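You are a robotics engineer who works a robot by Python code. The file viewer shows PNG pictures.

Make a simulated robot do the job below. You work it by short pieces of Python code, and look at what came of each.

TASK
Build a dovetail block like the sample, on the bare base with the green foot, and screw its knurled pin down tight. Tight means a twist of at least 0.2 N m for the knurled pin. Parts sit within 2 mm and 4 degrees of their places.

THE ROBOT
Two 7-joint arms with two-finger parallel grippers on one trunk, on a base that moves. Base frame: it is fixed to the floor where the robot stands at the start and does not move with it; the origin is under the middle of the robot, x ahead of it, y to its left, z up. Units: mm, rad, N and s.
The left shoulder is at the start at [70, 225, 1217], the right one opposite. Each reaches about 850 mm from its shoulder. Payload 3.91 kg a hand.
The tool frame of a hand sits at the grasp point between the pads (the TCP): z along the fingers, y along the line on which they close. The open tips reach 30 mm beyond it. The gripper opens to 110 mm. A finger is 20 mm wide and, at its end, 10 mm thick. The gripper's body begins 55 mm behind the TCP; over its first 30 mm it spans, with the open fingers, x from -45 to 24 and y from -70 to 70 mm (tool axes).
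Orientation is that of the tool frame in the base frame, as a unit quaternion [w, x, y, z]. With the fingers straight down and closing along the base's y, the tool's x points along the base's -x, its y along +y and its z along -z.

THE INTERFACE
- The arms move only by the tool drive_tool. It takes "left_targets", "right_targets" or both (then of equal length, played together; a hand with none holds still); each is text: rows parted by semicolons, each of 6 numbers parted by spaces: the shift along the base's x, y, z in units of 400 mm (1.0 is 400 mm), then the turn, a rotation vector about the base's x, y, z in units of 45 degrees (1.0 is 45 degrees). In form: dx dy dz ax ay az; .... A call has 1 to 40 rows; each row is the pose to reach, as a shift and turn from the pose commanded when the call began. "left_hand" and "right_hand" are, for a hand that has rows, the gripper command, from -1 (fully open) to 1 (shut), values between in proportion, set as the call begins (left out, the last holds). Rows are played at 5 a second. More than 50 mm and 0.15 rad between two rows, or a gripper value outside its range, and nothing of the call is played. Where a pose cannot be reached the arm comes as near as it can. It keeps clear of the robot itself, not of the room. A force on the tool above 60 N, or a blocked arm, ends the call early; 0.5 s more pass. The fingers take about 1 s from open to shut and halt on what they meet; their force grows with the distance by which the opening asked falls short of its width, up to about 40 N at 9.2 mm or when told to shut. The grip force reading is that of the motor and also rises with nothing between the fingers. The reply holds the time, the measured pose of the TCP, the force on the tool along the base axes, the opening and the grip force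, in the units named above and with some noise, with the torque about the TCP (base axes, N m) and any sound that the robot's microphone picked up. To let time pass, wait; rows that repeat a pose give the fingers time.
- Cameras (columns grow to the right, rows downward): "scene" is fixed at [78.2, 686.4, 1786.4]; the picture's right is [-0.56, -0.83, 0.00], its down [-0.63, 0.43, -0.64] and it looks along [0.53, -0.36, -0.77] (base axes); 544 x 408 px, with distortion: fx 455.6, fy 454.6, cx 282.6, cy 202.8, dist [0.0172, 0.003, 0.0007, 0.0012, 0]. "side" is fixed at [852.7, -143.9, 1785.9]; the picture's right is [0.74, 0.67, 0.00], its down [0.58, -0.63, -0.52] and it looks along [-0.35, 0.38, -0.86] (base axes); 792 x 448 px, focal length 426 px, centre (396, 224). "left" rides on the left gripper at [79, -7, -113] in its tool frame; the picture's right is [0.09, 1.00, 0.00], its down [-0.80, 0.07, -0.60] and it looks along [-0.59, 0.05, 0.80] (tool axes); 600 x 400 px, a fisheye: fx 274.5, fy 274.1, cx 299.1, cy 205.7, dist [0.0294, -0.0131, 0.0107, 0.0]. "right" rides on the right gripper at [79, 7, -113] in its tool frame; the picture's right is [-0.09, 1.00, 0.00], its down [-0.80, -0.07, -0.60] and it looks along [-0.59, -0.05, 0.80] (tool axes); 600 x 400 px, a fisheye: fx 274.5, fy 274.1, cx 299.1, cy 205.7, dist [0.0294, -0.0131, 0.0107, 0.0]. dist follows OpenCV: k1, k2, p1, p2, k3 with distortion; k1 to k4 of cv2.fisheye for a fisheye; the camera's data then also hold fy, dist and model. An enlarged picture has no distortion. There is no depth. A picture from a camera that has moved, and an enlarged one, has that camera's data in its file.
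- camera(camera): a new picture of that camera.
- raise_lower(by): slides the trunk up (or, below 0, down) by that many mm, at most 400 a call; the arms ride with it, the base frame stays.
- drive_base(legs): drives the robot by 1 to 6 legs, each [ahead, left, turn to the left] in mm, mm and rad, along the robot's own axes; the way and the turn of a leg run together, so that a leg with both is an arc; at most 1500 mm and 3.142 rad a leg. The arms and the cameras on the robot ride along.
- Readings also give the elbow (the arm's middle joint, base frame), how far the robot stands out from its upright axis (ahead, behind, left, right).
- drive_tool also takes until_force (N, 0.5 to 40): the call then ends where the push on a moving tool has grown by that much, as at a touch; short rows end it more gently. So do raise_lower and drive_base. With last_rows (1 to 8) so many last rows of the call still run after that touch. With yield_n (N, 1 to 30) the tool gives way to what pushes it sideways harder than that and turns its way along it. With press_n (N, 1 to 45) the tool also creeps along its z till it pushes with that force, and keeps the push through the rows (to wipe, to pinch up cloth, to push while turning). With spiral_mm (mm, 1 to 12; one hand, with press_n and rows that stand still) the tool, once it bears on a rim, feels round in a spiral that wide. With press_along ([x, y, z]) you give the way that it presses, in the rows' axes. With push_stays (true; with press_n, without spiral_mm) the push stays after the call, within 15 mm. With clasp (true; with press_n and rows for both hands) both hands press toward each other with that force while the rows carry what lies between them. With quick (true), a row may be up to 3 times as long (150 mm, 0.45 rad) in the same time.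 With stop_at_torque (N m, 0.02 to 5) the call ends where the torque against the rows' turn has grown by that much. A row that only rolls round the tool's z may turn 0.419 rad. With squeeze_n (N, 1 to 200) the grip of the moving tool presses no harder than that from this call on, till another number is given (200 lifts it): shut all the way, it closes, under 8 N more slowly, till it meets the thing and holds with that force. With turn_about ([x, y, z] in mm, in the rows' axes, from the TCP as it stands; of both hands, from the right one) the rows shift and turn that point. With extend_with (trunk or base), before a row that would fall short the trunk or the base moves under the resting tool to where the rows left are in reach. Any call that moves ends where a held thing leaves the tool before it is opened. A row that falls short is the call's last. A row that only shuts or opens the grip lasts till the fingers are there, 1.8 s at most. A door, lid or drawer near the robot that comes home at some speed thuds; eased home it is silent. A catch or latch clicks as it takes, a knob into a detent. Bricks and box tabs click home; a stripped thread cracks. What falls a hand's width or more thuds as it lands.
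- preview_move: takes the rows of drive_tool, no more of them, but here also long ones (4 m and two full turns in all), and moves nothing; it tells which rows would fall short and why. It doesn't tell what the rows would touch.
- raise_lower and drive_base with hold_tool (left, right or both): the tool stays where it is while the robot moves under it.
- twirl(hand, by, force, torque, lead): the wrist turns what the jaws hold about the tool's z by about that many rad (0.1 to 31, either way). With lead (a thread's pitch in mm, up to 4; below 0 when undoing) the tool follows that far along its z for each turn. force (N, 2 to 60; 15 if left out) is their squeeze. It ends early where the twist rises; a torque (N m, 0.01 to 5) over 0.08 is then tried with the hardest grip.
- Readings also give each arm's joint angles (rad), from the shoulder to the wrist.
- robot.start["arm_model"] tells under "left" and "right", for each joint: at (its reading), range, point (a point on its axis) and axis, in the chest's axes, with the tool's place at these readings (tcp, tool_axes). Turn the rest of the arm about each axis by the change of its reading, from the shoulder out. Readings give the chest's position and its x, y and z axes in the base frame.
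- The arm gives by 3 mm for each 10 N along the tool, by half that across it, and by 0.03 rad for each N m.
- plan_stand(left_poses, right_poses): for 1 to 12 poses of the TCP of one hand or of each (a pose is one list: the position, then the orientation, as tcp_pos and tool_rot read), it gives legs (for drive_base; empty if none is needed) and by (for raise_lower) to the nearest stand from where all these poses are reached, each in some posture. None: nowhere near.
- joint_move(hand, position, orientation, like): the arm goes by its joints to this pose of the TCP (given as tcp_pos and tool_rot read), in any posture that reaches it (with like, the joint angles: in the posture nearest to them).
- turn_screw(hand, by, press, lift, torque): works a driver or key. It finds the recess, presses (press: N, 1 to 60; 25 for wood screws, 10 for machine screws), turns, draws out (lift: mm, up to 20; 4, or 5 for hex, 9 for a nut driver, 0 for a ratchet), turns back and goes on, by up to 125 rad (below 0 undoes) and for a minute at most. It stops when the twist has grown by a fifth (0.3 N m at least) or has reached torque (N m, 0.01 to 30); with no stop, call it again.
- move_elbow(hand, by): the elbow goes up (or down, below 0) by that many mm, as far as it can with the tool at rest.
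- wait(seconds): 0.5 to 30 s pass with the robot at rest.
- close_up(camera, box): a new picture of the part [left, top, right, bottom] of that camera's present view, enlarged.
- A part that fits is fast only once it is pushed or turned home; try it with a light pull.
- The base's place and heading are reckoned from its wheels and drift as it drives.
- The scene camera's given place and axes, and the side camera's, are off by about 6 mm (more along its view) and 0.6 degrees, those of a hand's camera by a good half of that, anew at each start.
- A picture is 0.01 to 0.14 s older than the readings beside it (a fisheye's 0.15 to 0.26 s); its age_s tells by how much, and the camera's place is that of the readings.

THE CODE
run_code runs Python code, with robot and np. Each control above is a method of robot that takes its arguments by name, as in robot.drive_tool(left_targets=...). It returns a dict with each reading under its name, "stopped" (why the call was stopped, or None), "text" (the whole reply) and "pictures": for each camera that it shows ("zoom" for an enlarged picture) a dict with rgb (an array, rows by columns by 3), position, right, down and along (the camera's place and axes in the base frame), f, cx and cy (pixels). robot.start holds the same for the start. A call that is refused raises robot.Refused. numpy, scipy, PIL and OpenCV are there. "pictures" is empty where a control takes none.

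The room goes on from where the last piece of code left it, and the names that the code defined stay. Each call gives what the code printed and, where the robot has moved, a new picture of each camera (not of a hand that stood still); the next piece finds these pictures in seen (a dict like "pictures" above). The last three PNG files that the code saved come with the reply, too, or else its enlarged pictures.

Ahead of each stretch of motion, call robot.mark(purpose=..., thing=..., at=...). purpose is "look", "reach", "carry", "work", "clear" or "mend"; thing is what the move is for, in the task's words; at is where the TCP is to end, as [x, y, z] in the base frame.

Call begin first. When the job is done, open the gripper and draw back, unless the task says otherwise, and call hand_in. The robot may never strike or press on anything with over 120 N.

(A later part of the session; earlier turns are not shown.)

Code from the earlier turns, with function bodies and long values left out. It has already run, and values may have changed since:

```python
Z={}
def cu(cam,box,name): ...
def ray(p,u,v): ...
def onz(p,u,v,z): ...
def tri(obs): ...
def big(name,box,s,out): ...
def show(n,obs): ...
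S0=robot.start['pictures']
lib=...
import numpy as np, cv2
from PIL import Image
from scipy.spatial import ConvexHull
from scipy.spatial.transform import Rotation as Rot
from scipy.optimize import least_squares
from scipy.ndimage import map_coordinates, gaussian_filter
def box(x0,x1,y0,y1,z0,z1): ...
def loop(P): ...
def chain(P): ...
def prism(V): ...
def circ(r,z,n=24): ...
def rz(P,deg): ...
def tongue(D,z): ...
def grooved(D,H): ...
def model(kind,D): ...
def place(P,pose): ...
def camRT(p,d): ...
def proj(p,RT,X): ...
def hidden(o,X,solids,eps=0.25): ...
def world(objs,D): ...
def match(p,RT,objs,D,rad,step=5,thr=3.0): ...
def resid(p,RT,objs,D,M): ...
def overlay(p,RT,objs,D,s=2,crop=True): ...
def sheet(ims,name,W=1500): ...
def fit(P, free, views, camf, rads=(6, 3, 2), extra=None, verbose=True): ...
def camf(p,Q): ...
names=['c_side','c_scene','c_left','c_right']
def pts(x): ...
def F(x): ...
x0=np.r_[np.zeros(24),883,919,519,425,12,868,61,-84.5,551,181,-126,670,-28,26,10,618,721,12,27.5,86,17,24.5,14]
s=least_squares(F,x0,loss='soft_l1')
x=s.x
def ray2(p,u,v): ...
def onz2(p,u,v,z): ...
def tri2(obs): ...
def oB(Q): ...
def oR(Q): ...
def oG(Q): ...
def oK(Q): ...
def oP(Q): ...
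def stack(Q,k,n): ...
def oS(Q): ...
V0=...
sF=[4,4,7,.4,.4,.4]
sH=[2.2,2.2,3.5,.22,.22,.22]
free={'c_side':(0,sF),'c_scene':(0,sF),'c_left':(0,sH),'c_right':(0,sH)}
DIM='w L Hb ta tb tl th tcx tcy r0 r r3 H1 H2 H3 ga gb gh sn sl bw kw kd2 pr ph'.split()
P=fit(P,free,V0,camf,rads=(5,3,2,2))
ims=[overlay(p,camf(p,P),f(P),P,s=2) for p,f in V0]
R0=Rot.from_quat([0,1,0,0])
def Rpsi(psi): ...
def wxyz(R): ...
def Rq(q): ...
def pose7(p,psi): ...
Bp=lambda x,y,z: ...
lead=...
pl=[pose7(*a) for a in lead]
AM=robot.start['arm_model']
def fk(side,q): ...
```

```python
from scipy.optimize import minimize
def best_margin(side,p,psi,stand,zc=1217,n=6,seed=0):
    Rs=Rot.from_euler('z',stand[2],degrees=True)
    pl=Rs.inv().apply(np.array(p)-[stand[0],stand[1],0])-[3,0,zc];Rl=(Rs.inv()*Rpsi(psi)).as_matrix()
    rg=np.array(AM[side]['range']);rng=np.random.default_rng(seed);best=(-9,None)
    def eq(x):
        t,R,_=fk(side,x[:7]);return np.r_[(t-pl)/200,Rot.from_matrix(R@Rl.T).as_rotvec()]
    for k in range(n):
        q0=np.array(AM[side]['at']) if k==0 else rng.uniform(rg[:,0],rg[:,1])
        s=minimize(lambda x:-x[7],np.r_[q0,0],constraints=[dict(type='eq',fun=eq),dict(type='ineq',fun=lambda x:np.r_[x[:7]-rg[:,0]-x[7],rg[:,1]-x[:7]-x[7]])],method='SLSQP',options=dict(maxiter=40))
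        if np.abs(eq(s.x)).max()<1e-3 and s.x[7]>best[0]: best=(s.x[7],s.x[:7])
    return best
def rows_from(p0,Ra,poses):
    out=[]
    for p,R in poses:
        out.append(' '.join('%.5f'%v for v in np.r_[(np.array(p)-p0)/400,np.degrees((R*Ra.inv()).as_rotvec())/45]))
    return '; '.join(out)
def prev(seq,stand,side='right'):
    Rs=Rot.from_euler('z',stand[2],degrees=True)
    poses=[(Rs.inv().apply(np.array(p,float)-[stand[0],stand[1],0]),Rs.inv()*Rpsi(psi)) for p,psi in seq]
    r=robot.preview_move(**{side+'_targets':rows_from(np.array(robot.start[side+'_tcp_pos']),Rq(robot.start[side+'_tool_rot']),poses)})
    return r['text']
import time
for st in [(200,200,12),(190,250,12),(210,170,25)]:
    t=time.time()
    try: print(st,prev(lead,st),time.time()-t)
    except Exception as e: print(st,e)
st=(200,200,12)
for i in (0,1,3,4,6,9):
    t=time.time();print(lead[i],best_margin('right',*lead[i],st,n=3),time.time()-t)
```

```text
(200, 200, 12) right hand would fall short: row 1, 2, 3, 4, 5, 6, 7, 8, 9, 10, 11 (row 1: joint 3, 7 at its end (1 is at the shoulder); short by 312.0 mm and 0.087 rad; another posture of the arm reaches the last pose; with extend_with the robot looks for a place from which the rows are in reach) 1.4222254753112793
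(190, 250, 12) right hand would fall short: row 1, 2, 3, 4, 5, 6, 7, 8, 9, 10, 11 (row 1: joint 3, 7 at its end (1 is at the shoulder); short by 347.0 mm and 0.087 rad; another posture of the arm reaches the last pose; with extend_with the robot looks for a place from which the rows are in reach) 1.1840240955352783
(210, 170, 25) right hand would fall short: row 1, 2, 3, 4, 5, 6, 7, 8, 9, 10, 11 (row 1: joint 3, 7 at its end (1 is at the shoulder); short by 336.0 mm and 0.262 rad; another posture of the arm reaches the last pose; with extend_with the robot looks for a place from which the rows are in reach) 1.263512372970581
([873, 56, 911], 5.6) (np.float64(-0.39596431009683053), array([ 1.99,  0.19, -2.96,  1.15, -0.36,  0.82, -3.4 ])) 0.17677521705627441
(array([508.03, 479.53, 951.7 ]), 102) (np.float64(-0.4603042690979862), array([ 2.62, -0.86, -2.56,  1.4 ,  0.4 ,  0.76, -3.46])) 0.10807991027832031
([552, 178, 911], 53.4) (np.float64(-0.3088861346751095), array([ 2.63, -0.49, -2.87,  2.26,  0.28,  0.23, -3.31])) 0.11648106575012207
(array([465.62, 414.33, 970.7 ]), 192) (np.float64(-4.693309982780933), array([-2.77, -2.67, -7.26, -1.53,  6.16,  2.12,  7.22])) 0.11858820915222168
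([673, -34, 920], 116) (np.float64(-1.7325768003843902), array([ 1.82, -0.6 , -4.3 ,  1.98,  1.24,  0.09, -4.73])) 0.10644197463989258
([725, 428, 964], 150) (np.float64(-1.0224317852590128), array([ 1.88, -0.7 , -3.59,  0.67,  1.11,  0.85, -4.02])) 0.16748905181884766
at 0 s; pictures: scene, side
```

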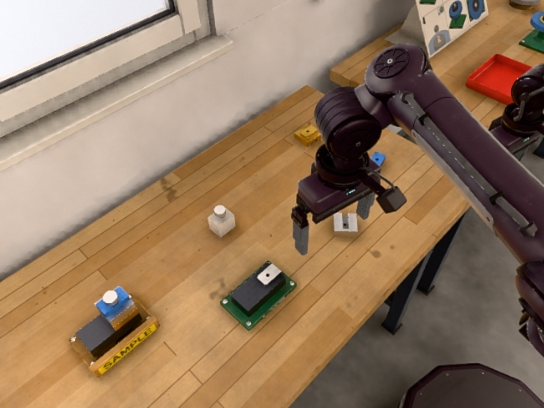

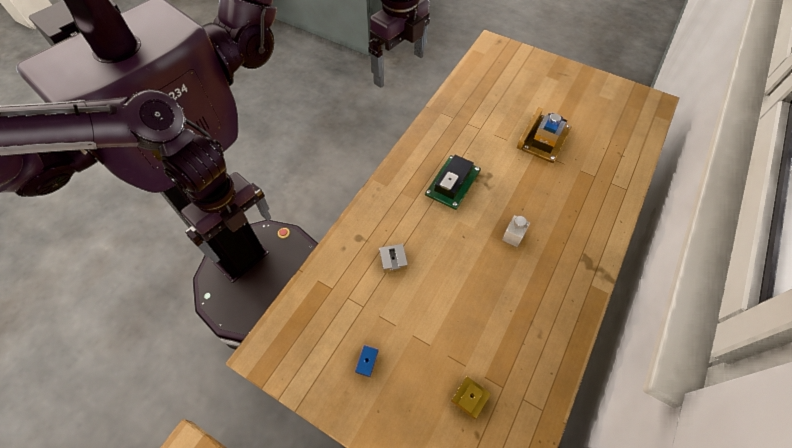

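```python
trail=[([760,60,1050],-90),([873,56,911],-174.4),([700,300,1020],-120),(Bp(0,55,33),-78),(Bp(0,0,33),-78),(Bp(0,0,100),-78),([552,178,911],-126.6),([520,280,1010],-50),(Bp(-55,0,52),12),(Bp(0,0,52),12),(Bp(0,0,120),12),([673,-34,920],-64),(Bp(0,55,75),-78),(Bp(0,0,75),-78),([725,428,964],-110),([725,428,1070],-110),(Bp(0,0,150),-110),(Bp(0,0,90),-110)]
for st in [(200,200,12),(210,170,20),(215,140,25),(220,150,30)]:
    try: print(st,prev(trail,st))
    except Exception as e: print(st,e)
    for i in (1,3,6,8,11,12,14,17):
        print('  ',i,best_margin('right',*trail[i],st,n=4))
```

```text
(200, 200, 12) right hand would fall short: row 2, 3, 4, 5, 6, 7, 8, 9, 10, 11, 12, 13, 14, 15, 16, 17, 18 (row 2: joint 3, 7 at its end (1 is at the shoulder); short by 141.0 mm and 3.805 rad; another posture of the arm reaches the last pose; with extend_with the robot looks for a place from which the rows are in reach)
   1 (np.float64(-0.4514654436991498), array([ 1.14,  0.2 , -3.02, -0.42,  1.51,  1.6 ,  1.38]))
   3 (np.float64(-0.05993744197254506), array([ 1.61, -0.46, -1.62,  1.09, -1.53,  0.07, -1.59]))
   6 (np.float64(0.3128841427324589), array([ 1.88,  0.51, -2.05,  2.2 , -1.15,  0.03, -0.66]))
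   8 (np.float64(0.12613918078281144), array([ 1.84, -0.28, -1.71,  1.62, -1.34,  0.25, -2.81]))
   11 (np.float64(0.2313040673330622), array([ 2.1 ,  1.13, -2.33,  1.98, -1.23,  0.09, -2.6 ]))
   12 (np.float64(-0.05640359793199971), array([ 1.78, -0.46, -1.64,  1.14, -1.5 ,  0.24, -1.55]))
   14 (np.float64(-0.06287701534870707), array([ 1.92, -0.46, -2.47,  0.8 , -0.88,  0.93, -1.12]))
   17 (np.float64(0.14367715124586233), array([ 1.96, -0.26, -1.75,  1.48, -1.32,  0.41, -0.83]))
(210, 170, 20) right hand would fall short: row 2, 3, 4, 5, 6, 7, 8, 9, 10, 11, 12, 13, 14, 15, 16, 17, 18 (row 2: joint 3, 7 at its end (1 is at the shoulder); short by 139.0 mm and 3.752 rad; another posture of the arm reaches the last pose; with extend_with the robot looks for a place from which the rows are in reach)
   1 (np.float64(-0.5002700061401922), array([ 1.13,  0.32, -3.07, -0.44,  1.97,  1.5 ,  1.89]))
   3 (np.float64(0.006256819083834282), array([ 1.68, -0.4 , -1.7 ,  1.13, -1.46,  0.16, -1.47]))
   6 (np.float64(0.24647052266171815), array([ 1.82,  0.59, -2.  ,  2.27, -1.22, -0.02, -0.52]))
   8 (np.float64(0.16991195142206084), array([ 1.88, -0.23, -1.76,  1.62, -1.3 ,  0.29, -2.71]))
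   11 (np.float64(0.14295486922198458), array([ 2.23,  1.34, -2.42,  2.12, -1.32,  0.01, -2.53]))
   12 (np.float64(0.009680245405528233), array([ 1.81, -0.39, -1.7 ,  1.16, -1.46,  0.3 , -1.44]))
   14 (np.float64(0.09632248130235985), array([ 1.79, -0.31, -2.15,  0.73, -1.28,  0.62, -1.38]))
   17 (np.float64(0.20066688079994013), array([ 2.  , -0.2 , -1.81,  1.51, -1.27,  0.44, -0.72]))
(215, 140, 25) right hand would fall short: row 2, 3, 4, 5, 6, 7, 8, 9, 10, 11, 12, 13, 14, 15, 16, 17, 18 (row 2: joint 3, 7 at its end (1 is at the shoulder); short by 137.0 mm and 3.665 rad; another posture of the arm reaches the last pose; with extend_with the robot looks for a place from which the rows are in reach)
   1 (np.float64(0.008931424651926754), array([ 0.53,  0.11,  0.26,  1.45, -0.1 , -2.  , -2.99]))
   3 (np.float64(0.00720910085546678), array([ 1.68, -0.39, -1.71,  1.06, -1.46,  0.18, -1.46]))
   6 (np.float64(0.24078900525536542), array([ 1.82,  0.58, -1.99,  2.27, -1.23, -0.02, -0.42]))
   8 (np.float64(0.17164628422793107), array([ 1.88, -0.23, -1.78,  1.57, -1.29,  0.3 , -2.68]))
   11 (np.float64(-0.581957380225481), array([ 3.34,  2.13, -3.15,  2.1 , -2.05, -0.36, -2.48]))
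   12 (np.float64(0.009329174809523824), array([ 1.81, -0.39, -1.72,  1.09, -1.46,  0.31, -1.43]))
   14 (np.float64(0.13525133679580553), array([ 1.79, -0.27, -2.15,  0.72, -1.29,  0.61, -1.34]))
   17 (np.float64(0.2048028832335187), array([ 2.  , -0.2 , -1.84,  1.46, -1.26,  0.46, -0.68]))
(220, 150, 30) right hand would fall short: row 2, 3, 4, 5, 6, 7, 8, 9, 10, 11, 12, 13, 14, 15, 16, 17, 18 (row 2: joint 3, 7 at its end (1 is at the shoulder); short by 140.0 mm and 3.752 rad; another posture of the arm reaches the last pose; with extend_with the robot looks for a place from which the rows are in reach)
   1 (np.float64(-0.02718223625007184), array([ 0.45,  0.14,  0.39,  1.56, -0.11, -2.03, -3.03]))
   3 (np.float64(0.15208045873814593), array([ 1.8 , -0.25, -1.84,  1.3 , -1.31,  0.3 , -1.27]))
   6 (np.float64(0.1400147508521597), array([ 1.72,  0.76, -1.91,  2.37, -1.33, -0.09, -0.39]))
   8 (np.float64(0.2764291149223166), array([ 1.96, -0.13, -1.85,  1.72, -1.19,  0.34, -2.54]))
   11 (np.float64(0.23579503103112032), array([ 0.31,  1.81, -0.58,  2.28, -1.23,  0.01, -2.47]))
   12 (np.float64(0.1568138989814885), array([ 1.92, -0.24, -1.84,  1.33, -1.31,  0.42, -1.24]))
   14 (np.float64(0.34506030462414333), array([ 1.91, -0.05, -2.22,  1.08, -1.12,  0.61, -1.11]))
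   17 (np.float64(0.3231299007880591), array([ 2.09, -0.08, -1.92,  1.64, -1.14,  0.49, -0.54]))
at 0 s; pictures: scene, side
```

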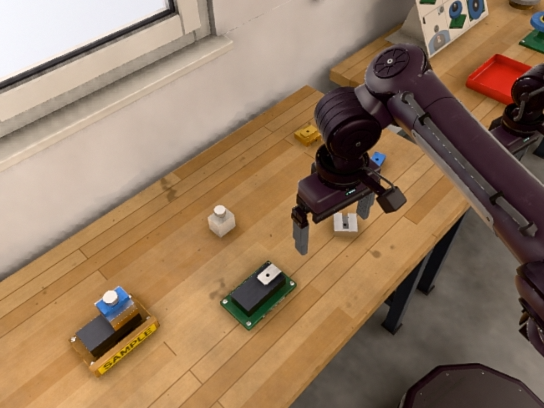

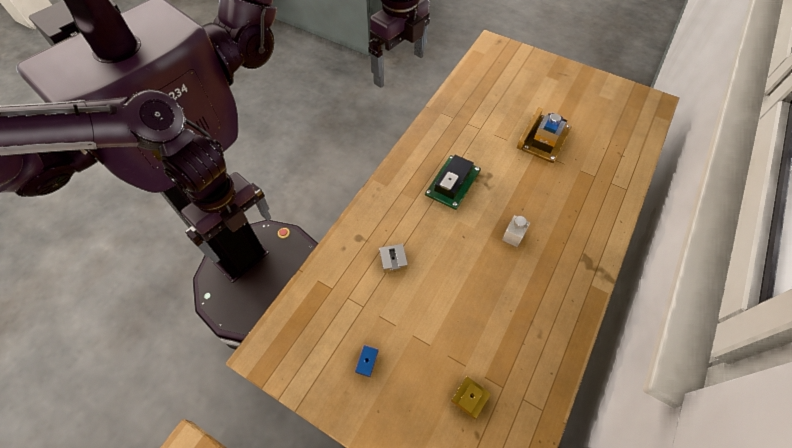

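```python
def fkJ(side,q):
    m=AM[side];R=np.eye(3);t=np.zeros(3);pts=[];ax=[]
    for i in range(7):
        a=np.array(m['axis'][i]);a=a/np.linalg.norm(a);p=np.array(m['point'][i]);Ri=cv2.Rodrigues(a*(q[i]-m['at'][i]))[0]
        pts.append(R@p+t);ax.append(R@a);t=R@(p-Ri@p)+t;R=R@Ri
    T=R@np.array(m['tcp'])+t;ax=np.array(ax);pts=np.array(pts)
    return T,R@np.array(m['tool_axes']).T,np.r_[np.cross(ax,T-pts).T/200,ax.T],pts
def ikm(side,p,psi,stand,zc=1217,q0=None):
    Rs=Rot.from_euler('z',stand[2],degrees=True)
    pl=Rs.inv().apply(np.array(p,float)-[stand[0],stand[1],0])-[3,0,zc];Rl=(Rs.inv()*Rpsi(psi)).as_matrix()
    rg=np.array(AM[side]['range']);q=np.array([1.9,0.4,-2.0,1.6,-1.1,0.4,-3.0-np.radians(psi-stand[2])]) if q0 is None else q0.copy()
    for it in range(45):
        T,R,J,pts=fkJ(side,q);e=np.r_[(pl-T)/200,cv2.Rodrigues(Rl@R.T)[0].ravel()]
        Jp=J.T@np.linalg.inv(J@J.T+1e-3*np.eye(6));dq=Jp@e
        if 5<it<40:
            a=np.exp(-12*(q-rg[:,0]));b=np.exp(-12*(rg[:,1]-q));g=(a-b)/(a.sum()+b.sum());dq+=(np.eye(7)-Jp@J)@g*0.15
        q+=dq/max(1,np.abs(dq).max()/0.4)
    m=np.minimum(q-rg[:,0],rg[:,1]-q).min()
    return (m if np.abs(e).max()<2e-3 else -1),q
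res=[];t=time.time()
for d in (150,175):
  for y in (200,250,300,350):
    for h in (12,22,32):
      for zc in (1217,1280):
        x=(397-d-0.205*y)/0.978
        ms=[ikm('right',*trail[i],(x,y,h),zc)[0] for i in (1,3,6,8,11,12,14,16)]
        res.append((round(min(ms),2),d,round(x),y,h,zc,np.round(ms,2)))
res.sort(key=lambda r:-r[0])
for r in res[:25]: print(r)
print(time.time()-t)
```

```text
(np.float64(0.2), 175, 185, 200, 32, 1280, array([0.34, 0.33, 0.2 , 0.42, 0.2 , 0.34, 0.36, 0.49]))
(np.float64(0.14), 150, 211, 200, 32, 1280, array([0.33, 0.3 , 0.14, 0.38, 0.23, 0.31, 0.38, 0.48]))
(np.float64(0.14), 175, 185, 200, 22, 1280, array([0.35, 0.14, 0.32, 0.25, 0.24, 0.14, 0.25, 0.32]))
(np.float64(0.12), 150, 211, 200, 22, 1280, array([0.36, 0.12, 0.26, 0.23, 0.22, 0.12, 0.29, 0.3 ]))
(np.float64(0.11), 150, 200, 250, 22, 1280, array([0.35, 0.26, 0.2 , 0.35, 0.11, 0.27, 0.38, 0.44]))
(np.float64(0.11), 175, 175, 250, 12, 1217, array([0.26, 0.11, 0.29, 0.25, 0.19, 0.12, 0.11, 0.3 ]))
(np.float64(0.09), 150, 200, 250, 12, 1217, array([0.29, 0.09, 0.21, 0.23, 0.16, 0.11, 0.17, 0.3 ]))
(np.float64(0.09), 175, 175, 250, 12, 1280, array([0.32, 0.1 , 0.38, 0.21, 0.18, 0.1 , 0.09, 0.28]))
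(np.float64(0.09), 175, 175, 250, 22, 1280, array([0.34, 0.28, 0.27, 0.37, 0.09, 0.29, 0.36, 0.46]))
(np.float64(0.08), 150, 200, 250, 12, 1280, array([0.34, 0.08, 0.32, 0.2 , 0.19, 0.09, 0.16, 0.27]))
(np.float64(0.05), 150, 190, 300, 12, 1217, array([0.27, 0.24, 0.18, 0.36, 0.05, 0.26, 0.34, 0.45]))
(np.float64(0.05), 175, 185, 200, 22, 1217, array([0.28, 0.15, 0.21, 0.28, 0.05, 0.15, 0.26, 0.33]))
(np.float64(0.04), 150, 190, 300, 12, 1280, array([0.33, 0.22, 0.29, 0.32, 0.04, 0.23, 0.33, 0.41]))
(np.float64(0.04), 175, 164, 300, 12, 1280, array([0.15, 0.24, 0.35, 0.3 , 0.04, 0.25, 0.28, 0.42]))
(np.float64(0.03), 150, 200, 250, 32, 1280, array([0.32, 0.43, 0.09, 0.41, 0.03, 0.44, 0.38, 0.44]))
(np.float64(0.03), 175, 175, 250, 32, 1217, array([0.22, 0.47, 0.03, 0.37, 0.07, 0.48, 0.34, 0.47]))
(np.float64(0.03), 175, 164, 300, 12, 1217, array([0.23, 0.25, 0.26, 0.35, 0.03, 0.27, 0.29, 0.45]))
(np.float64(0.02), 175, 185, 200, 32, 1217, array([0.23, 0.34, 0.08, 0.45, 0.02, 0.35, 0.34, 0.49]))
(np.float64(0.01), 150, 211, 200, 32, 1217, array([0.22, 0.31, 0.01, 0.41, 0.09, 0.32, 0.36, 0.5 ]))
(np.float64(0.01), 175, 175, 250, 32, 1280, array([0.33, 0.45, 0.15, 0.44, 0.01, 0.46, 0.37, 0.47]))
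(np.float64(0.0), 150, 211, 200, 22, 1217, array([0.28, 0.13, 0.14, 0.26, 0.  , 0.14, 0.29, 0.32]))
(np.float64(-0.02), 175, 175, 250, 22, 1217, array([ 0.26,  0.29,  0.15,  0.41, -0.02,  0.3 ,  0.35,  0.48]))
(np.float64(-0.04), 150, 200, 250, 32, 1217, array([ 0.2 ,  0.45, -0.04,  0.35,  0.11,  0.46,  0.35,  0.45]))
(np.float64(-0.05), 150, 200, 250, 22, 1217, array([ 0.27,  0.27,  0.08,  0.38, -0.05,  0.29,  0.37,  0.47]))
(np.float64(-0.06), 150, 190, 300, 22, 1217, array([ 0.25,  0.4 ,  0.05,  0.32, -0.06,  0.42,  0.36,  0.44]))
3.4148643016815186
at 0 s; pictures: none, as the robot has not moved
```

```python
def prev(seq,stand,dz=0,side='right'):
    Rs=Rot.from_euler('z',stand[2],degrees=True);p0=np.array(robot.start[side+'_tcp_pos'])
    rows='; '.join(' '.join('%.5f'%v for v in np.r_[(Rs.inv().apply(np.array(p,float)-[stand[0],stand[1],dz])-p0)/400,0,0,(psi-stand[2])/45]) for p,psi in seq)
    return robot.preview_move(**{side+'_targets':rows})['text']
for st,dz in [((180,215,28),0),((180,215,28),60),((178,235,20),0),((178,235,22),60),((185,200,32),60)]:
    try: print(st,dz,prev(trail,st,dz))
    except Exception as e: print(st,e)
    for i in (1,3,6,8,11,12,14,16):
        m,q=ikm('right',*trail[i],st,1217+dz);pts=fkJ('right',q)[3]
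        print('   ',i,round(m,2),q,'elbow',Rot.from_euler('z',st[2],degrees=True).apply(pts[3])+[st[0],st[1],1217+dz])
```

```text
(180, 215, 28) 0 right hand would fall short: row 1, 12, 13 (row 1: joint 3, 5 at its end (1 is at the shoulder); short by 6.0 mm and 0.035 rad; another posture of the arm reaches the last pose; with extend_with the robot looks for a place from which the rows are in reach)
    1 0.25 [ 1.85  0.92 -2.26  1.16 -1.21  0.34 -0.94] elbow [ 620.41  -66.32 1259.39]
    3 0.31 [ 1.99 -0.09 -2.03  1.6  -1.06  0.4  -1.16] elbow [ 566.03  215.82 1330.14]
    6 0.11 [ 1.98  0.97 -2.22  2.4  -1.2  -0.06 -0.67] elbow [ 609.21  -82.29 1280.18]
    8 0.42 [ 2.15  0.02 -2.02  1.96 -0.95  0.39 -2.51] elbow [ 564.37  177.19 1375.56]
    11 -0.04 [ 1.77  1.73 -1.86  2.04 -1.5  -0.07 -2.8 ] elbow [ 462.64 -230.06 1205.56]
    12 0.32 [ 2.11 -0.08 -2.02  1.63 -1.04  0.51 -1.14] elbow [ 553.19  206.1  1363.69]
    14 0.34 [ 1.93  0.1  -2.22  1.18 -1.12  0.56 -1.21] elbow [ 602.92  168.47 1311.44]
    16 0.49 [ 2.38  0.09 -2.05  1.84 -0.97  0.68 -0.54] elbow [ 536.77  138.25 1429.57]
(180, 215, 28) 60 every row is in reach
    1 0.34 [ 1.66  0.9  -2.17  1.08 -1.13  0.29 -0.95] elbow [ 626.85  -57.73 1284.49]
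    3 0.3 [ 1.8  -0.11 -2.04  1.53 -1.09  0.25 -1.22] elbow [ 578.19  226.18 1337.37]
    6 0.23 [ 1.72  0.96 -2.17  2.29 -1.14 -0.24 -0.76] elbow [ 619.75  -74.39 1293.3 ]
    8 0.39 [ 1.96 -0.01 -2.06  1.9  -0.98  0.22 -2.56] elbow [ 582.99  196.17 1383.21]
    11 0.17 [ 1.75  1.68 -2.06  1.97 -1.29 -0.14 -2.83] elbow [ 472.84 -225.44 1264.49]
    12 0.3 [ 1.93 -0.1  -2.03  1.58 -1.07  0.36 -1.18] elbow [ 570.49  219.42 1374.84]
    14 0.36 [ 1.78  0.1  -2.19  1.12 -1.11  0.44 -1.24] elbow [ 612.07  174.19 1328.75]
    16 0.47 [ 2.22  0.07 -2.06  1.85 -0.97  0.52 -0.54] elbow [ 562.13  157.13 1452.99]
(178, 235, 20) 0 every row is in reach
    1 0.27 [ 1.78  0.67 -2.25  0.97 -1.19  0.44 -0.99] elbow [ 604.48  -37.02 1255.6 ]
    3 0.21 [ 1.94 -0.19 -1.95  1.53 -1.13  0.38 -1.27] elbow [ 549.93  208.41 1316.28]
    6 0.19 [ 1.97  0.83 -2.2   2.32 -1.16 -0.01 -0.75] elbow [ 579.78  -82.52 1291.23]
    8 0.34 [ 2.14 -0.06 -1.98  1.91 -0.97  0.4  -2.59] elbow [ 544.8   167.63 1371.54]
    11 0.05 [ 2.19  1.49 -2.34  1.94 -1.42 -0.01 -2.81] elbow [ 457.68 -220.84 1228.91]
    12 0.22 [ 2.07 -0.18 -1.94  1.56 -1.11  0.5  -1.24] elbow [ 537.05  200.8  1351.55]
    14 0.32 [ 1.9  -0.08 -2.22  1.04 -1.13  0.62 -1.3 ] elbow [ 572.81  179.76 1302.11]
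    16 0.4 [ 2.37 -0.   -1.99  1.78 -0.98  0.7  -0.62] elbow [ 513.54  136.44 1426.25]
(178, 235, 22) 60 every row is in reach
    1 0.34 [ 1.63  0.72 -2.17  0.93 -1.12  0.36 -1.  ] elbow [ 613.15  -33.55 1279.23]
    3 0.24 [ 1.77 -0.16 -1.99  1.5  -1.13  0.23 -1.3 ] elbow [ 567.03  219.97 1328.4 ]
    6 0.27 [ 1.73  0.87 -2.17  2.24 -1.13 -0.21 -0.83] elbow [ 596.04  -76.95 1298.39]
    8 0.34 [ 1.96 -0.06 -2.04  1.89 -0.99  0.23 -2.62] elbow [ 569.67  188.73 1381.92]
    11 0.15 [ 1.87  1.52 -2.21  1.9  -1.25 -0.09 -2.85] elbow [ 467.23 -214.5  1274.93]
    12 0.25 [ 1.91 -0.15 -1.98  1.55 -1.11  0.34 -1.25] elbow [ 559.61  214.39 1366.8 ]
    14 0.35 [ 1.76 -0.02 -2.19  1.03 -1.11  0.48 -1.31] elbow [ 590.68  181.66 1323.43]
    16 0.42 [ 2.21  0.01 -2.03  1.82 -0.98  0.52 -0.6 ] elbow [ 546.36  154.23 1451.05]
(185, 200, 32) 60 every row is in reach
    1 0.33 [ 1.69  1.02 -2.16  1.18 -1.13  0.24 -0.91] elbow [ 637.58  -74.84 1286.39]
    3 0.33 [ 1.82 -0.07 -2.06  1.54 -1.07  0.26 -1.17] elbow [ 587.33  230.67 1341.62]
    6 0.19 [ 1.71  1.   -2.17  2.32 -1.15 -0.27 -0.7 ] elbow [ 639.47  -69.97 1290.05]
    8 0.42 [ 1.96  0.02 -2.07  1.91 -0.99  0.22 -2.51] elbow [ 593.6   202.05 1382.92]
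    11 0.2 [ 1.56  1.78 -1.89  2.04 -1.27 -0.15 -2.8 ] elbow [ 482.07 -232.   1270.95]
    12 0.34 [ 1.95 -0.06 -2.06  1.6  -1.05  0.36 -1.13] elbow [ 579.7   223.2  1378.61]
    14 0.36 [ 1.79  0.17 -2.19  1.18 -1.1   0.42 -1.19] elbow [ 628.63  169.39 1331.81]
    16 0.49 [ 2.23  0.11 -2.08  1.86 -0.98  0.51 -0.49] elbow [ 575.2   159.84 1453.28]
at 0 s; pictures: scene, side
```

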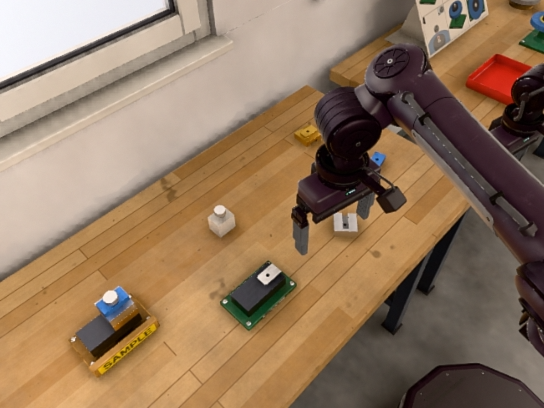

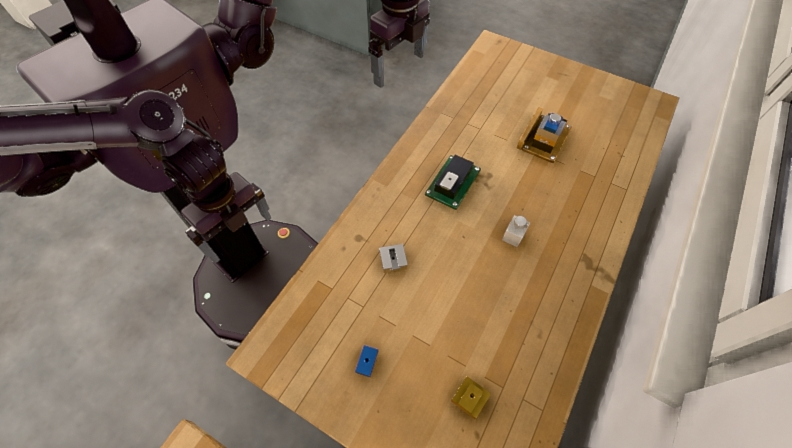

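```python
print(prev(trail,(170,230,20),0))
robot.mark(purpose='reach',thing='brass slider of the dovetail block',at=[540,308,1115])
r=robot.drive_base(legs=[[211,200,0.349]])
print(r['text'])
last=r
```

```text
every row is in reach
time_s: 2.6
left_tcp_pos: [405.9, 720.1, 1239.6]
left_tool_rot: [0.001, -0.169, 0.986, -0.001]
left_contact_force: [1.1, -0.6, -0.6]
left_torque: [-0.02, -0.02, 0.04]
left_width: 110.0
left_grasp_force: 0.1
left_joint angles: [0.065, 2.559, 0.162, 1.815, -1.464, 1.007, 1.929]
left_elbow: [118.4, 621.9, 1471.5]
right_tcp_pos: [544.7, 303.3, 1113.2]
right_tool_rot: [-0.002, -0.169, 0.986, -0.001]
right_contact_force: [-0.3, -0.1, -0.7]
right_torque: [0.02, 0.06, -0.01]
right_width: 110.1
right_grasp_force: 0.1
right_joint angles: [2.602, 0.363, -2.093, 2.094, -0.99, 0.773, -3.005]
right_elbow: [494.5, 9.0, 1458.5]
trunk travel left (down, up): [-712.0, 228.0]
robot x, y, heading: [169.1, 230.2, 0.343]
stands out: [426.0, 265.0, 463.0, 384.0]
chest position: [179.1, 235.8, 1216.7]
chest axes: [[0.9433, 0.332, -0.0033], [-0.332, 0.9433, -0.0014], [0.0027, 0.0024, 1.0]]
at 3 s; pictures: scene, right, left, side
```

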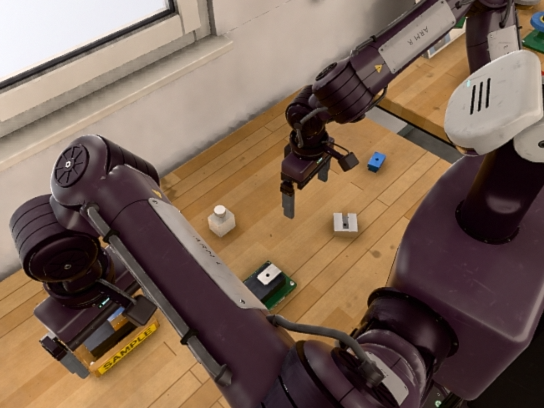

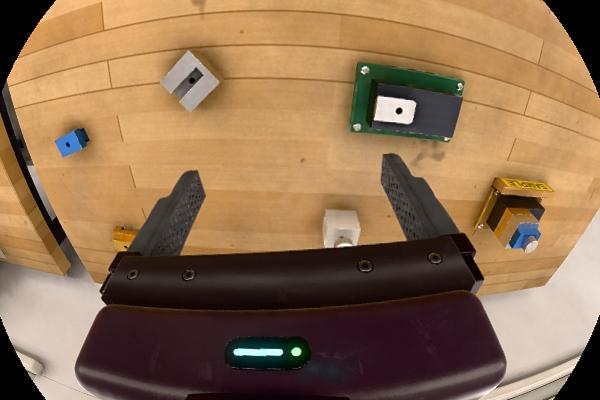

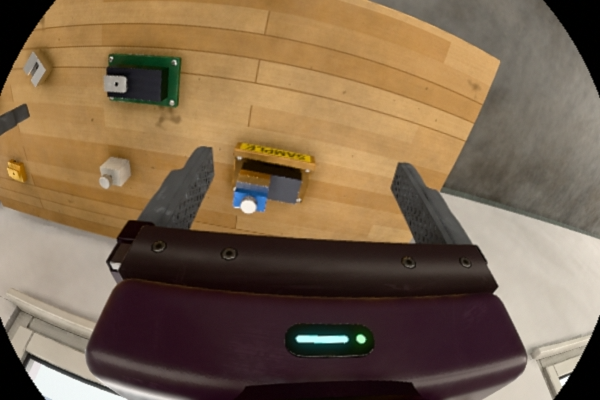

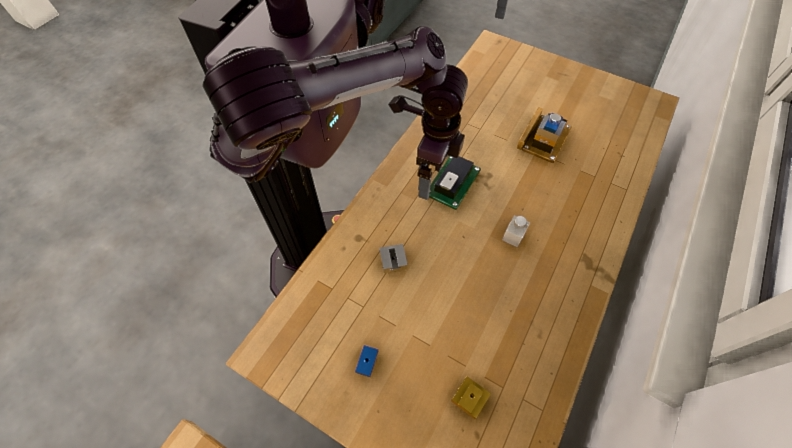

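```python
P['drift']=np.zeros(3)
for p in Z.values():
    p['old']=True
    if p['cam'] in('left','right'): p['shot']='s0'+p['cam']
P['s0left']=np.zeros(6);P['s0right']=np.zeros(6)
def camf(p,Q):
    d=Q['c_'+p['cam']]
    if p.get('shot') in Q: d=d+Q[p['shot']]
    R,o=camRT(p,d)
    if p.get('old') or p['cam'] in('side','scene'):
        dr=Q['drift'];Rz=Rot.from_euler('z',dr[2],degrees=True).as_matrix();c=np.array([170,230,0.])
        R=Rz@R;o=Rz@(o-c)+c+[dr[0],dr[1],0]
    return R,o
def rawproj(p,cam,X):
    q=dict(p);q['cam']=cam;R,o=camf(q,P);c=(X-o)@R
    K=np.array([[p['f'],0,p['cx']],[0,p.get('fy',p['f']),p['cy']],[0,0,1.]])
    if p.get('model')=='fisheye': return cv2.fisheye.projectPoints(c[None].copy(),np.zeros(3),np.zeros(3),K,np.array(p['dist'],float))[0][0]
    return cv2.projectPoints(c,np.zeros(3),np.zeros(3),K,np.array(p.get('dist',np.zeros(5)),float))[0][:,0]
def look(cam,objs,name,shot=None,m=8):
    p=robot.camera(camera=cam)['pictures'][cam]
    uv=rawproj(p,cam,np.concatenate(world(objs,P)[0]));h,w=p['rgb'].shape[:2]
    lo=np.maximum(uv.min(0)-m,0);hi=np.minimum(uv.max(0)+m,[w,h])
    z=robot.close_up(camera=cam,box=[int(lo[0]),int(lo[1]),int(hi[0]),int(hi[1])])['pictures']['zoom']
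    z=dict(z);z.update(name=name,cam=cam);Z[name]=z
    if shot:
        z['shot']=shot;P.setdefault(shot,np.zeros(6))
    return z
V1=[(look('right',f(P),'r1_'+n,'s1right'),f) for n,f in [('base',oB),('grey',oG),('blue',oK),('sample',oS)]]
V1+=[(look('left',f(P),'l1_'+n,'s1left'),f) for n,f in [('base',oB),('sample',oS),('pin',oP)]]
V1+=[(look('scene',oK(P),'sc1_blue'),oK)]
for p,f in V1: print(p['name'],p['position'],np.round(p['along']*1000,1),p['f'])
rr=robot.camera(camera='right');print(rr.keys(),rr['text'])
sheet([overlay(p,camf(p,P),f(P),P,s=1,crop=False) for p,f in V1],'a.png',1800)
```

```text
Traceback (most recent call last):
  File "code17", line 5, in <module>
    if p['cam'] in('left','right'): p['shot']='s0'+p['cam']
       ~^^^^^^^
KeyError: 'cam'
at 3 s; pictures: none, as the robot has not moved
```

```python
Z.pop('sd_robot')
P['s0left']=np.zeros(6);P['s0right']=np.zeros(6)
def camf(p,Q):
    d=Q['c_'+p['cam']]
    if p.get('shot') in Q: d=d+Q[p['shot']]
    R,o=camRT(p,d)
    if p.get('old') or p['cam'] in('side','scene'):
        dr=Q['drift'];Rz=Rot.from_euler('z',dr[2],degrees=True).as_matrix();c=np.array([170,230,0.])
        R=Rz@R;o=Rz@(o-c)+c+[dr[0],dr[1],0]
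    return R,o
def rawproj(p,cam,X):
    q=dict(p);q['cam']=cam;R,o=camf(q,P);c=(X-o)@R
    K=np.array([[p['f'],0,p['cx']],[0,p.get('fy',p['f']),p['cy']],[0,0,1.]])
    if p.get('model')=='fisheye': return cv2.fisheye.projectPoints(c[None].copy(),np.zeros(3),np.zeros(3),K,np.array(p['dist'],float))[0][0]
    return cv2.projectPoints(c,np.zeros(3),np.zeros(3),K,np.array(p.get('dist',np.zeros(5)),float))[0][:,0]
def look(cam,objs,name,shot=None,m=8):
    p=robot.camera(camera=cam)['pictures'][cam]
    uv=rawproj(p,cam,np.concatenate(world(objs,P)[0]));h,w=p['rgb'].shape[:2]
    lo=np.maximum(uv.min(0)-m,0);hi=np.minimum(uv.max(0)+m,[w,h])
    z=robot.close_up(camera=cam,box=[int(lo[0]),int(lo[1]),int(hi[0]),int(hi[1])])['pictures']['zoom']
    z=dict(z);z.update(name=name,cam=cam);Z[name]=z
    if shot:
        z['shot']=shot;P.setdefault(shot,np.zeros(6))
    return z
V1=[(look('right',f(P),'r1_'+n,'s1right'),f) for n,f in [('base',oB),('grey',oG),('blue',oK),('sample',oS)]]
V1+=[(look('left',f(P),'l1_'+n,'s1left'),f) for n,f in [('base',oB),('sample',oS),('pin',oP)]]
V1+=[(look('scene',oK(P),'sc1_blue'),oK)]
for p,f in V1: print(p['name'],p['position'],np.round(p['along']*1000,1),p['f'])
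rr=robot.camera(camera='right');print(rr.keys(),rr['text'])
sheet([overlay(p,camf(p,P),f(P),P,s=1,crop=False) for p,f in V1],'a.png',1800)
```

```text
r1_base [ 468.8  285.6 1228.3] [ 575.6  144.6 -804.8] 1059.4
r1_grey [ 468.8  285.6 1228.3] [ 575.6  144.6 -804.8] 1403.4
r1_blue [ 468.8  285.6 1228.3] [ 575.6  144.6 -804.8] 1401.9
r1_sample [ 468.8  285.6 1228.3] [ 575.6  144.6 -804.8] 1093.0
l1_base [ 333.8  687.7 1353.2] [ 541.1  245.  -804.5] 1150.6
l1_sample [ 333.8  687.7 1353.2] [ 541.1  245.  -804.5] 1900.4
l1_pin [ 333.8  687.7 1353.2] [ 541.1  245.  -804.5] 2238.3
sc1_blue [  78.2  686.4 1786.4] [ 532.  -359.8 -766.5] 4908.2
dict_keys(['stopped', 'text', 'taken', 'pictures']) taken
at 3 s; pictures: a.png
```

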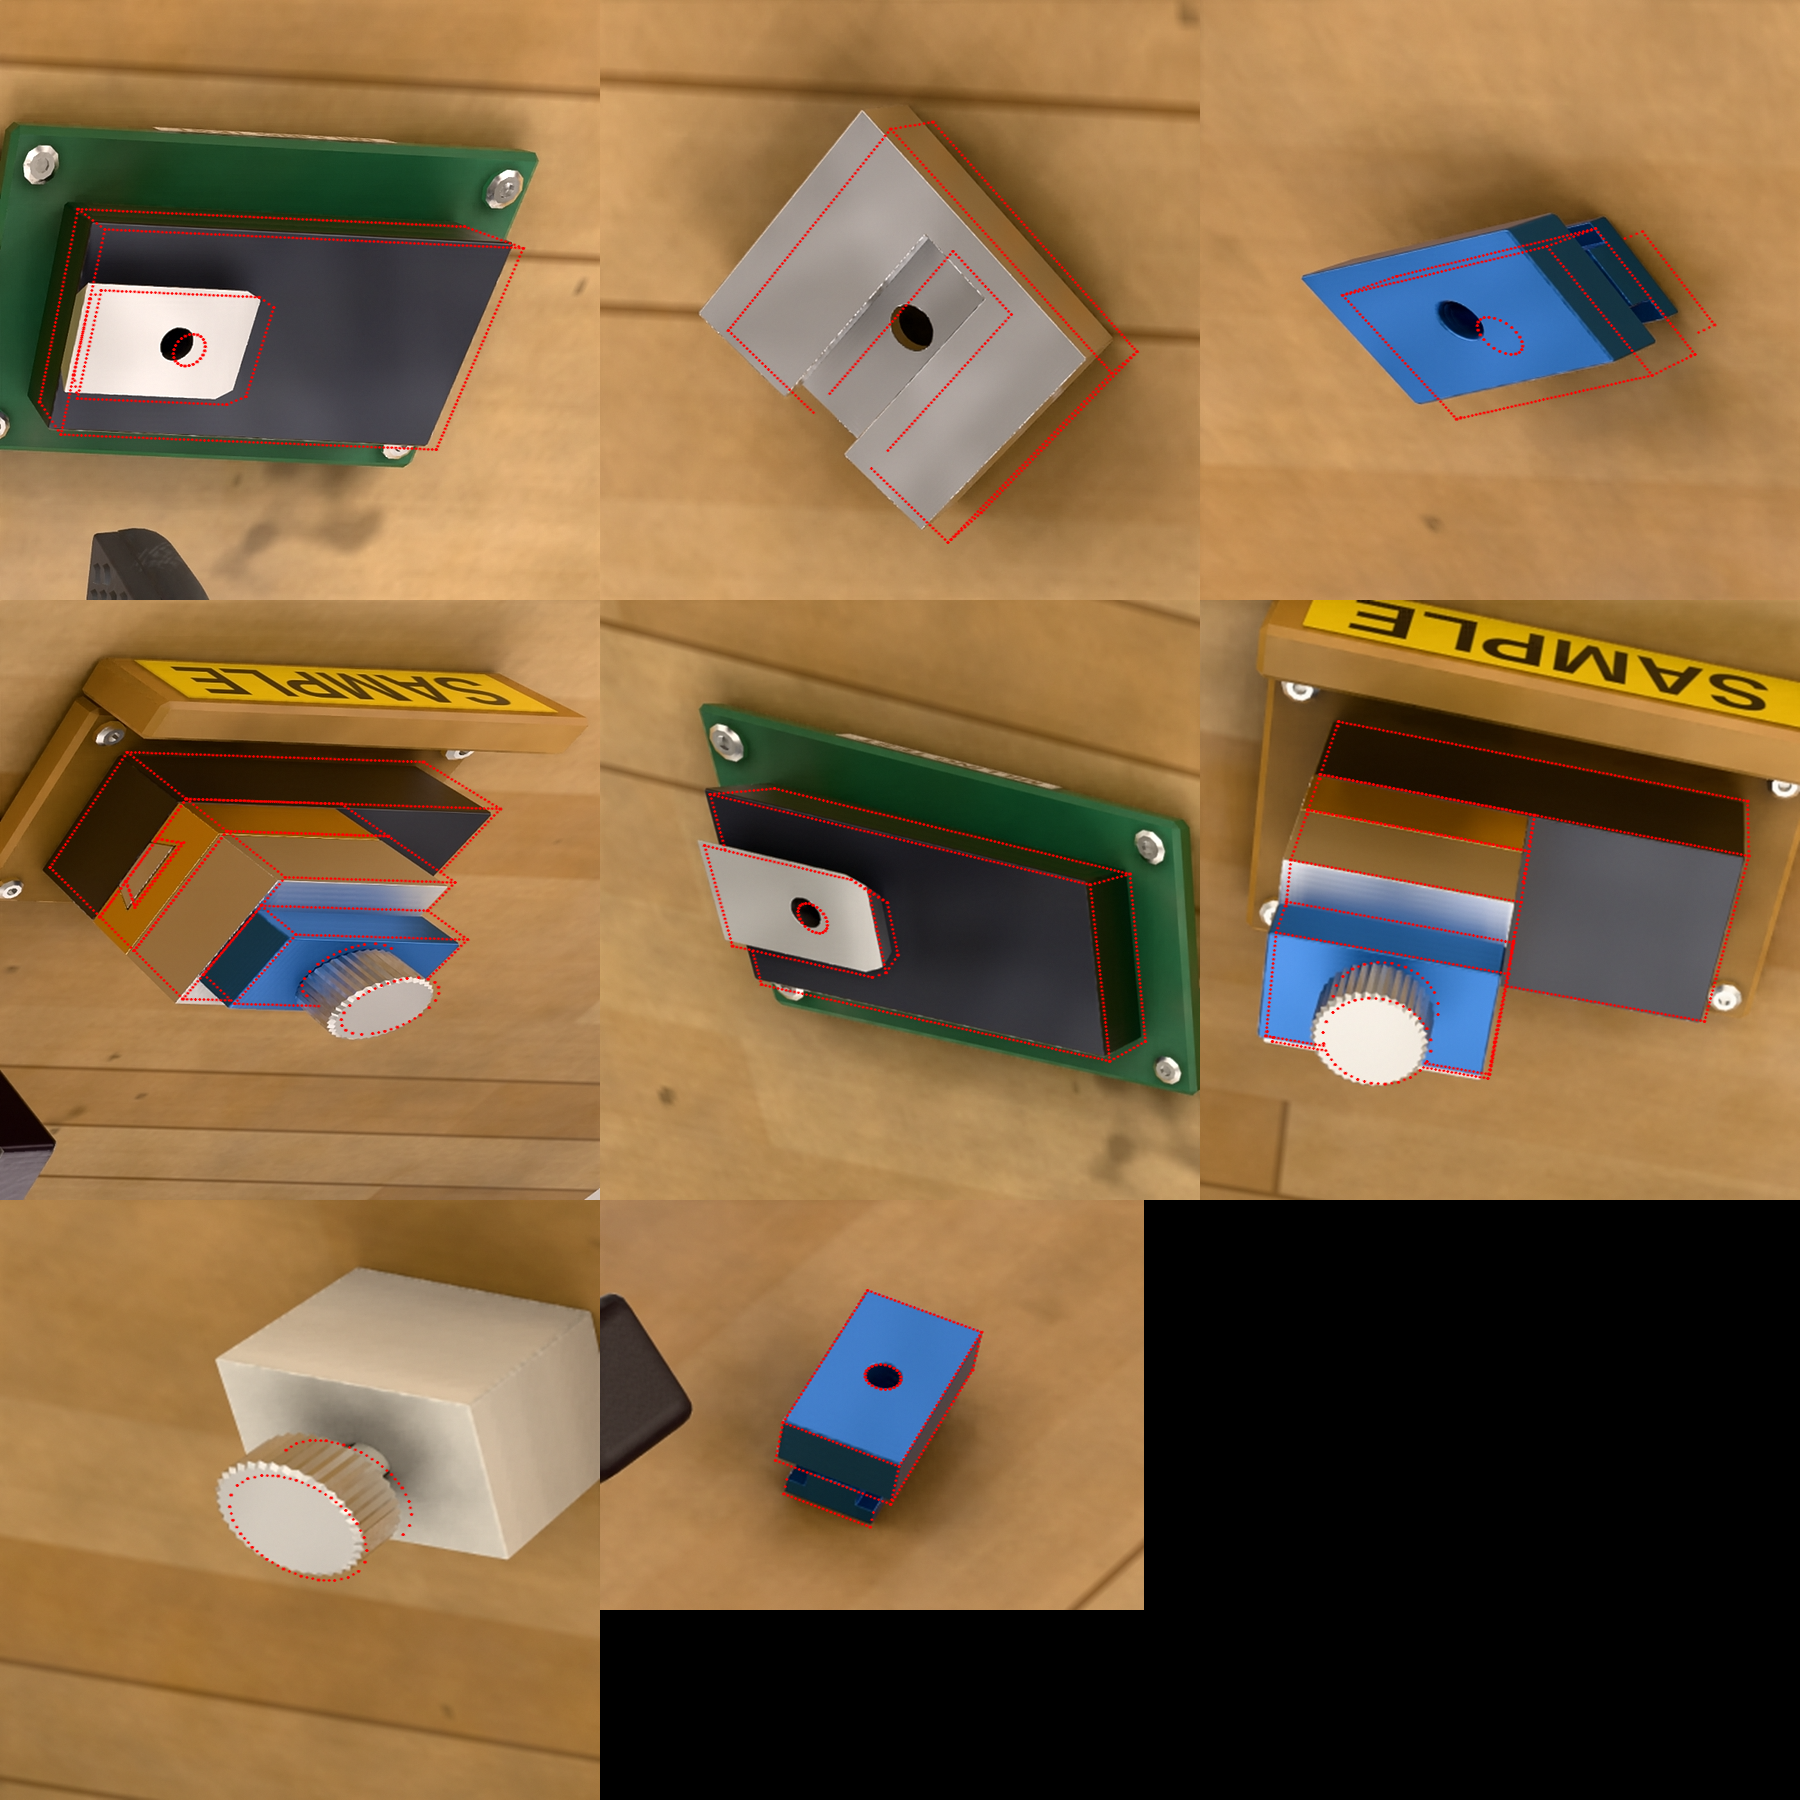

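```python
def ptfit(key,O,sig):
    def F(x):
        Q=dict(P);Q[key]=x
        return np.r_[np.concatenate([proj(Z[n],camf(Z[n],Q),place(np.array(X,float),f(Q)[0][1]))-[u,v] for f,X,n,u,v in O]),(x-P[key])/np.array(sig)]
    s=least_squares(F,P[key]);P[key]=s.x;print(key,s.x,np.abs(s.fun).max())
w,L,H1,H2,H3,bw,th=[P[k] for k in 'w L H1 H2 H3 bw th'.split()]
ptfit('s1right',[(oB,[0,0,th],'r1_base',176,344),(oB,[-w,L,0],'r1_base',513,243),(oG,[w,-w,H2],'r1_grey',263,111),(oG,[w,w,H2],'r1_grey',99,315),(oK,[0,0,H3],'r1_blue',260,320),(oS,[-w,L,0],'r1_sample',492,211)],[5,5,5,1,1,1])
ptfit('s1left',[(oB,[0,0,th],'l1_base',206,314),(oB,[-w,L,0],'l1_base',487,282),(oS,[-w,w,H1+H2],'l1_sample',315,304),(oP,[0,0,15],'l1_pin',290,320)],[5,5,5,1,1,1])
sS=[.4,.4,.4,.08,.08,.08]
fr={'s1right':(None,[5,5,5,1,1,1]),'s1left':(None,[5,5,5,1,1,1])}
P=fit(P,fr,V1,camf,rads=(6,3))
free.update({k:(0,sS) for k in ['s0left','s0right','s1left','s1right']});free['drift']=(0,[8,8,1])
VV=V0+V1
t=time.time();P=fit(P,free,VV,camf,rads=(4,3,2));print(time.time()-t)
sheet([overlay(p,camf(p,P),f(P),P,s=1,crop=True) for p,f in V1],'a.png',1600)
```

```text
s1right [ 3.58  2.63  3.48  0.31  0.22 -0.2 ] 1.3923908638245166
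s1left [ 0.6  -5.7  -0.79 -0.6   0.12 -0.36] 1.1403130204712695
med res {'r1_base': (482, 0.5), 'r1_grey': (426, 0.32), 'r1_blue': (305, 0.49), 'r1_sample': (829, 0.46), 'l1_base': (447, 0.44), 'l1_sample': (830, 0.43), 'l1_pin': (83, 0.75), 'sc1_blue': (223, 0.5)}
s1right [ 4.06  2.99  3.79  0.36  0.18 -0.25] +- [0.07 0.2  0.05 0.03 0.01 0.  ]
s1left [ 2.9   0.06  2.62  0.08 -0.17 -0.26] +- [0.3  0.4  0.27 0.05 0.04 0.01]
med res {'sd_base': (305, 0.29), 'sc_base': (334, 0.27), 'l_base': (398, 0.21), 'r_base': (350, 0.27), 'sd_brass': (335, 0.4), 'sc_brass': (218, 0.24), 'sd_grey': (216, 0.36), 'sc_grey': (190, 0.3), 'r_grey': (211, 0.26), 'l_grey': (146, 0.52), 'sd_blue': (180, 0.49), 'sc_blue': (75, 0.23), 'l_blue': (218, 0.29), 'sd_pin': (32, 0.27), 'sc_pin': (35, 0.25), 'sd_sample': (571, 0.37), 'sc_sample2': (707, 0.25), 'l_sample': (185, 0.25), 'r1_base': (481, 0.45), 'r1_grey': (424, 0.27), 'r1_blue': (293, 0.23), 'r1_sample': (828, 0.26), 'l1_base': (437, 0.28), 'l1_sample': (789, 0.25), 'l1_pin': (79, 0.8), 'sc1_blue': (217, 0.32)}
c_side [-0.05  3.09 -9.71 -0.01  0.03  0.  ] +- [2.2  2.27 3.44 0.06 0.08 0.11]
c_scene [ 2.9   5.1  -7.01  0.16 -0.03  0.3 ] +- [2.14 1.65 3.51 0.04 0.09 0.1 ]
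c_left [-3.35  2.    0.4  -0.05  0.13  0.09] +- [1.59 1.47 2.07 0.07 0.09 0.11]
c_right [ 3.9  -1.46  0.18  0.51  0.27  0.12] +- [1.7  1.51 2.1  0.07 0.09 0.11]
zt 877.48 +- 2.66
zb 919.55 +- 2.54
B [517.09 421.93  11.71] +- [1.7  1.5  0.14]
R1 [869.6   51.55 -84.63] +- [2.71 2.61 0.21]
G [ 548.64  174.14 -126.8 ] +- [1.89 2.06 0.15]
K [669.03 -37.93  25.7 ] +- [2.31 2.79 0.16]
Sm [619.47 720.72  11.75] +- [1.9  1.73 0.14]
Pn [722.38 423.37 934.2 ] +- [2.07 1.64 2.5 ]
w 28.04 +- 0.12
L 86.15 +- 0.37
Hb 29.41 +- 0.15
ta 14.53 +- 0.07
tb 10.5 +- 0.13
tl 19.65 +- 0.14
th 8.11 +- 0.09
tcx 1.91 +- 0.24
tcy 4.73 +- 0.57
r0 4.33 +- 0.07
r 4.25 +- 0.14
r3 4.52 +- 0.07
H1 17.88 +- 0.1
H2 24.48 +- 0.13
H3 13.72 +- 0.1
ga 14.58 +- 0.47
gb 9.67 +- 0.46
gh 8.24 +- 0.18
sn 7.4 +- 0.05
sl 20.3 +- 0.15
bw 15.85 +- 0.07
kw 12.0 +- 0.14
kd2 9.81 +- 0.13
pr 12.82 +- 0.07
ph 14.8 +- 0.12
s0left [ 0.18  0.28 -0.33 -0.05  0.1   0.07] +- [0.37 0.37 0.34 0.06 0.06 0.06]
s0right [-0.16  0.12 -0.11 -0.04  0.03  0.03] +- [0.37 0.38 0.38 0.07 0.06 0.06]
s1left [-0.29 -0.21  0.33  0.05 -0.09 -0.06] +- [0.37 0.37 0.34 0.06 0.06 0.06]
s1right [ 0.29 -0.16  0.11  0.11  0.01 -0.02] +- [0.37 0.37 0.38 0.07 0.06 0.06]
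drift [-1.88 -3.13 -0.16] +- [1.11 1.63 0.08]
2.7379331588745117
at 3 s; pictures: a.png
```

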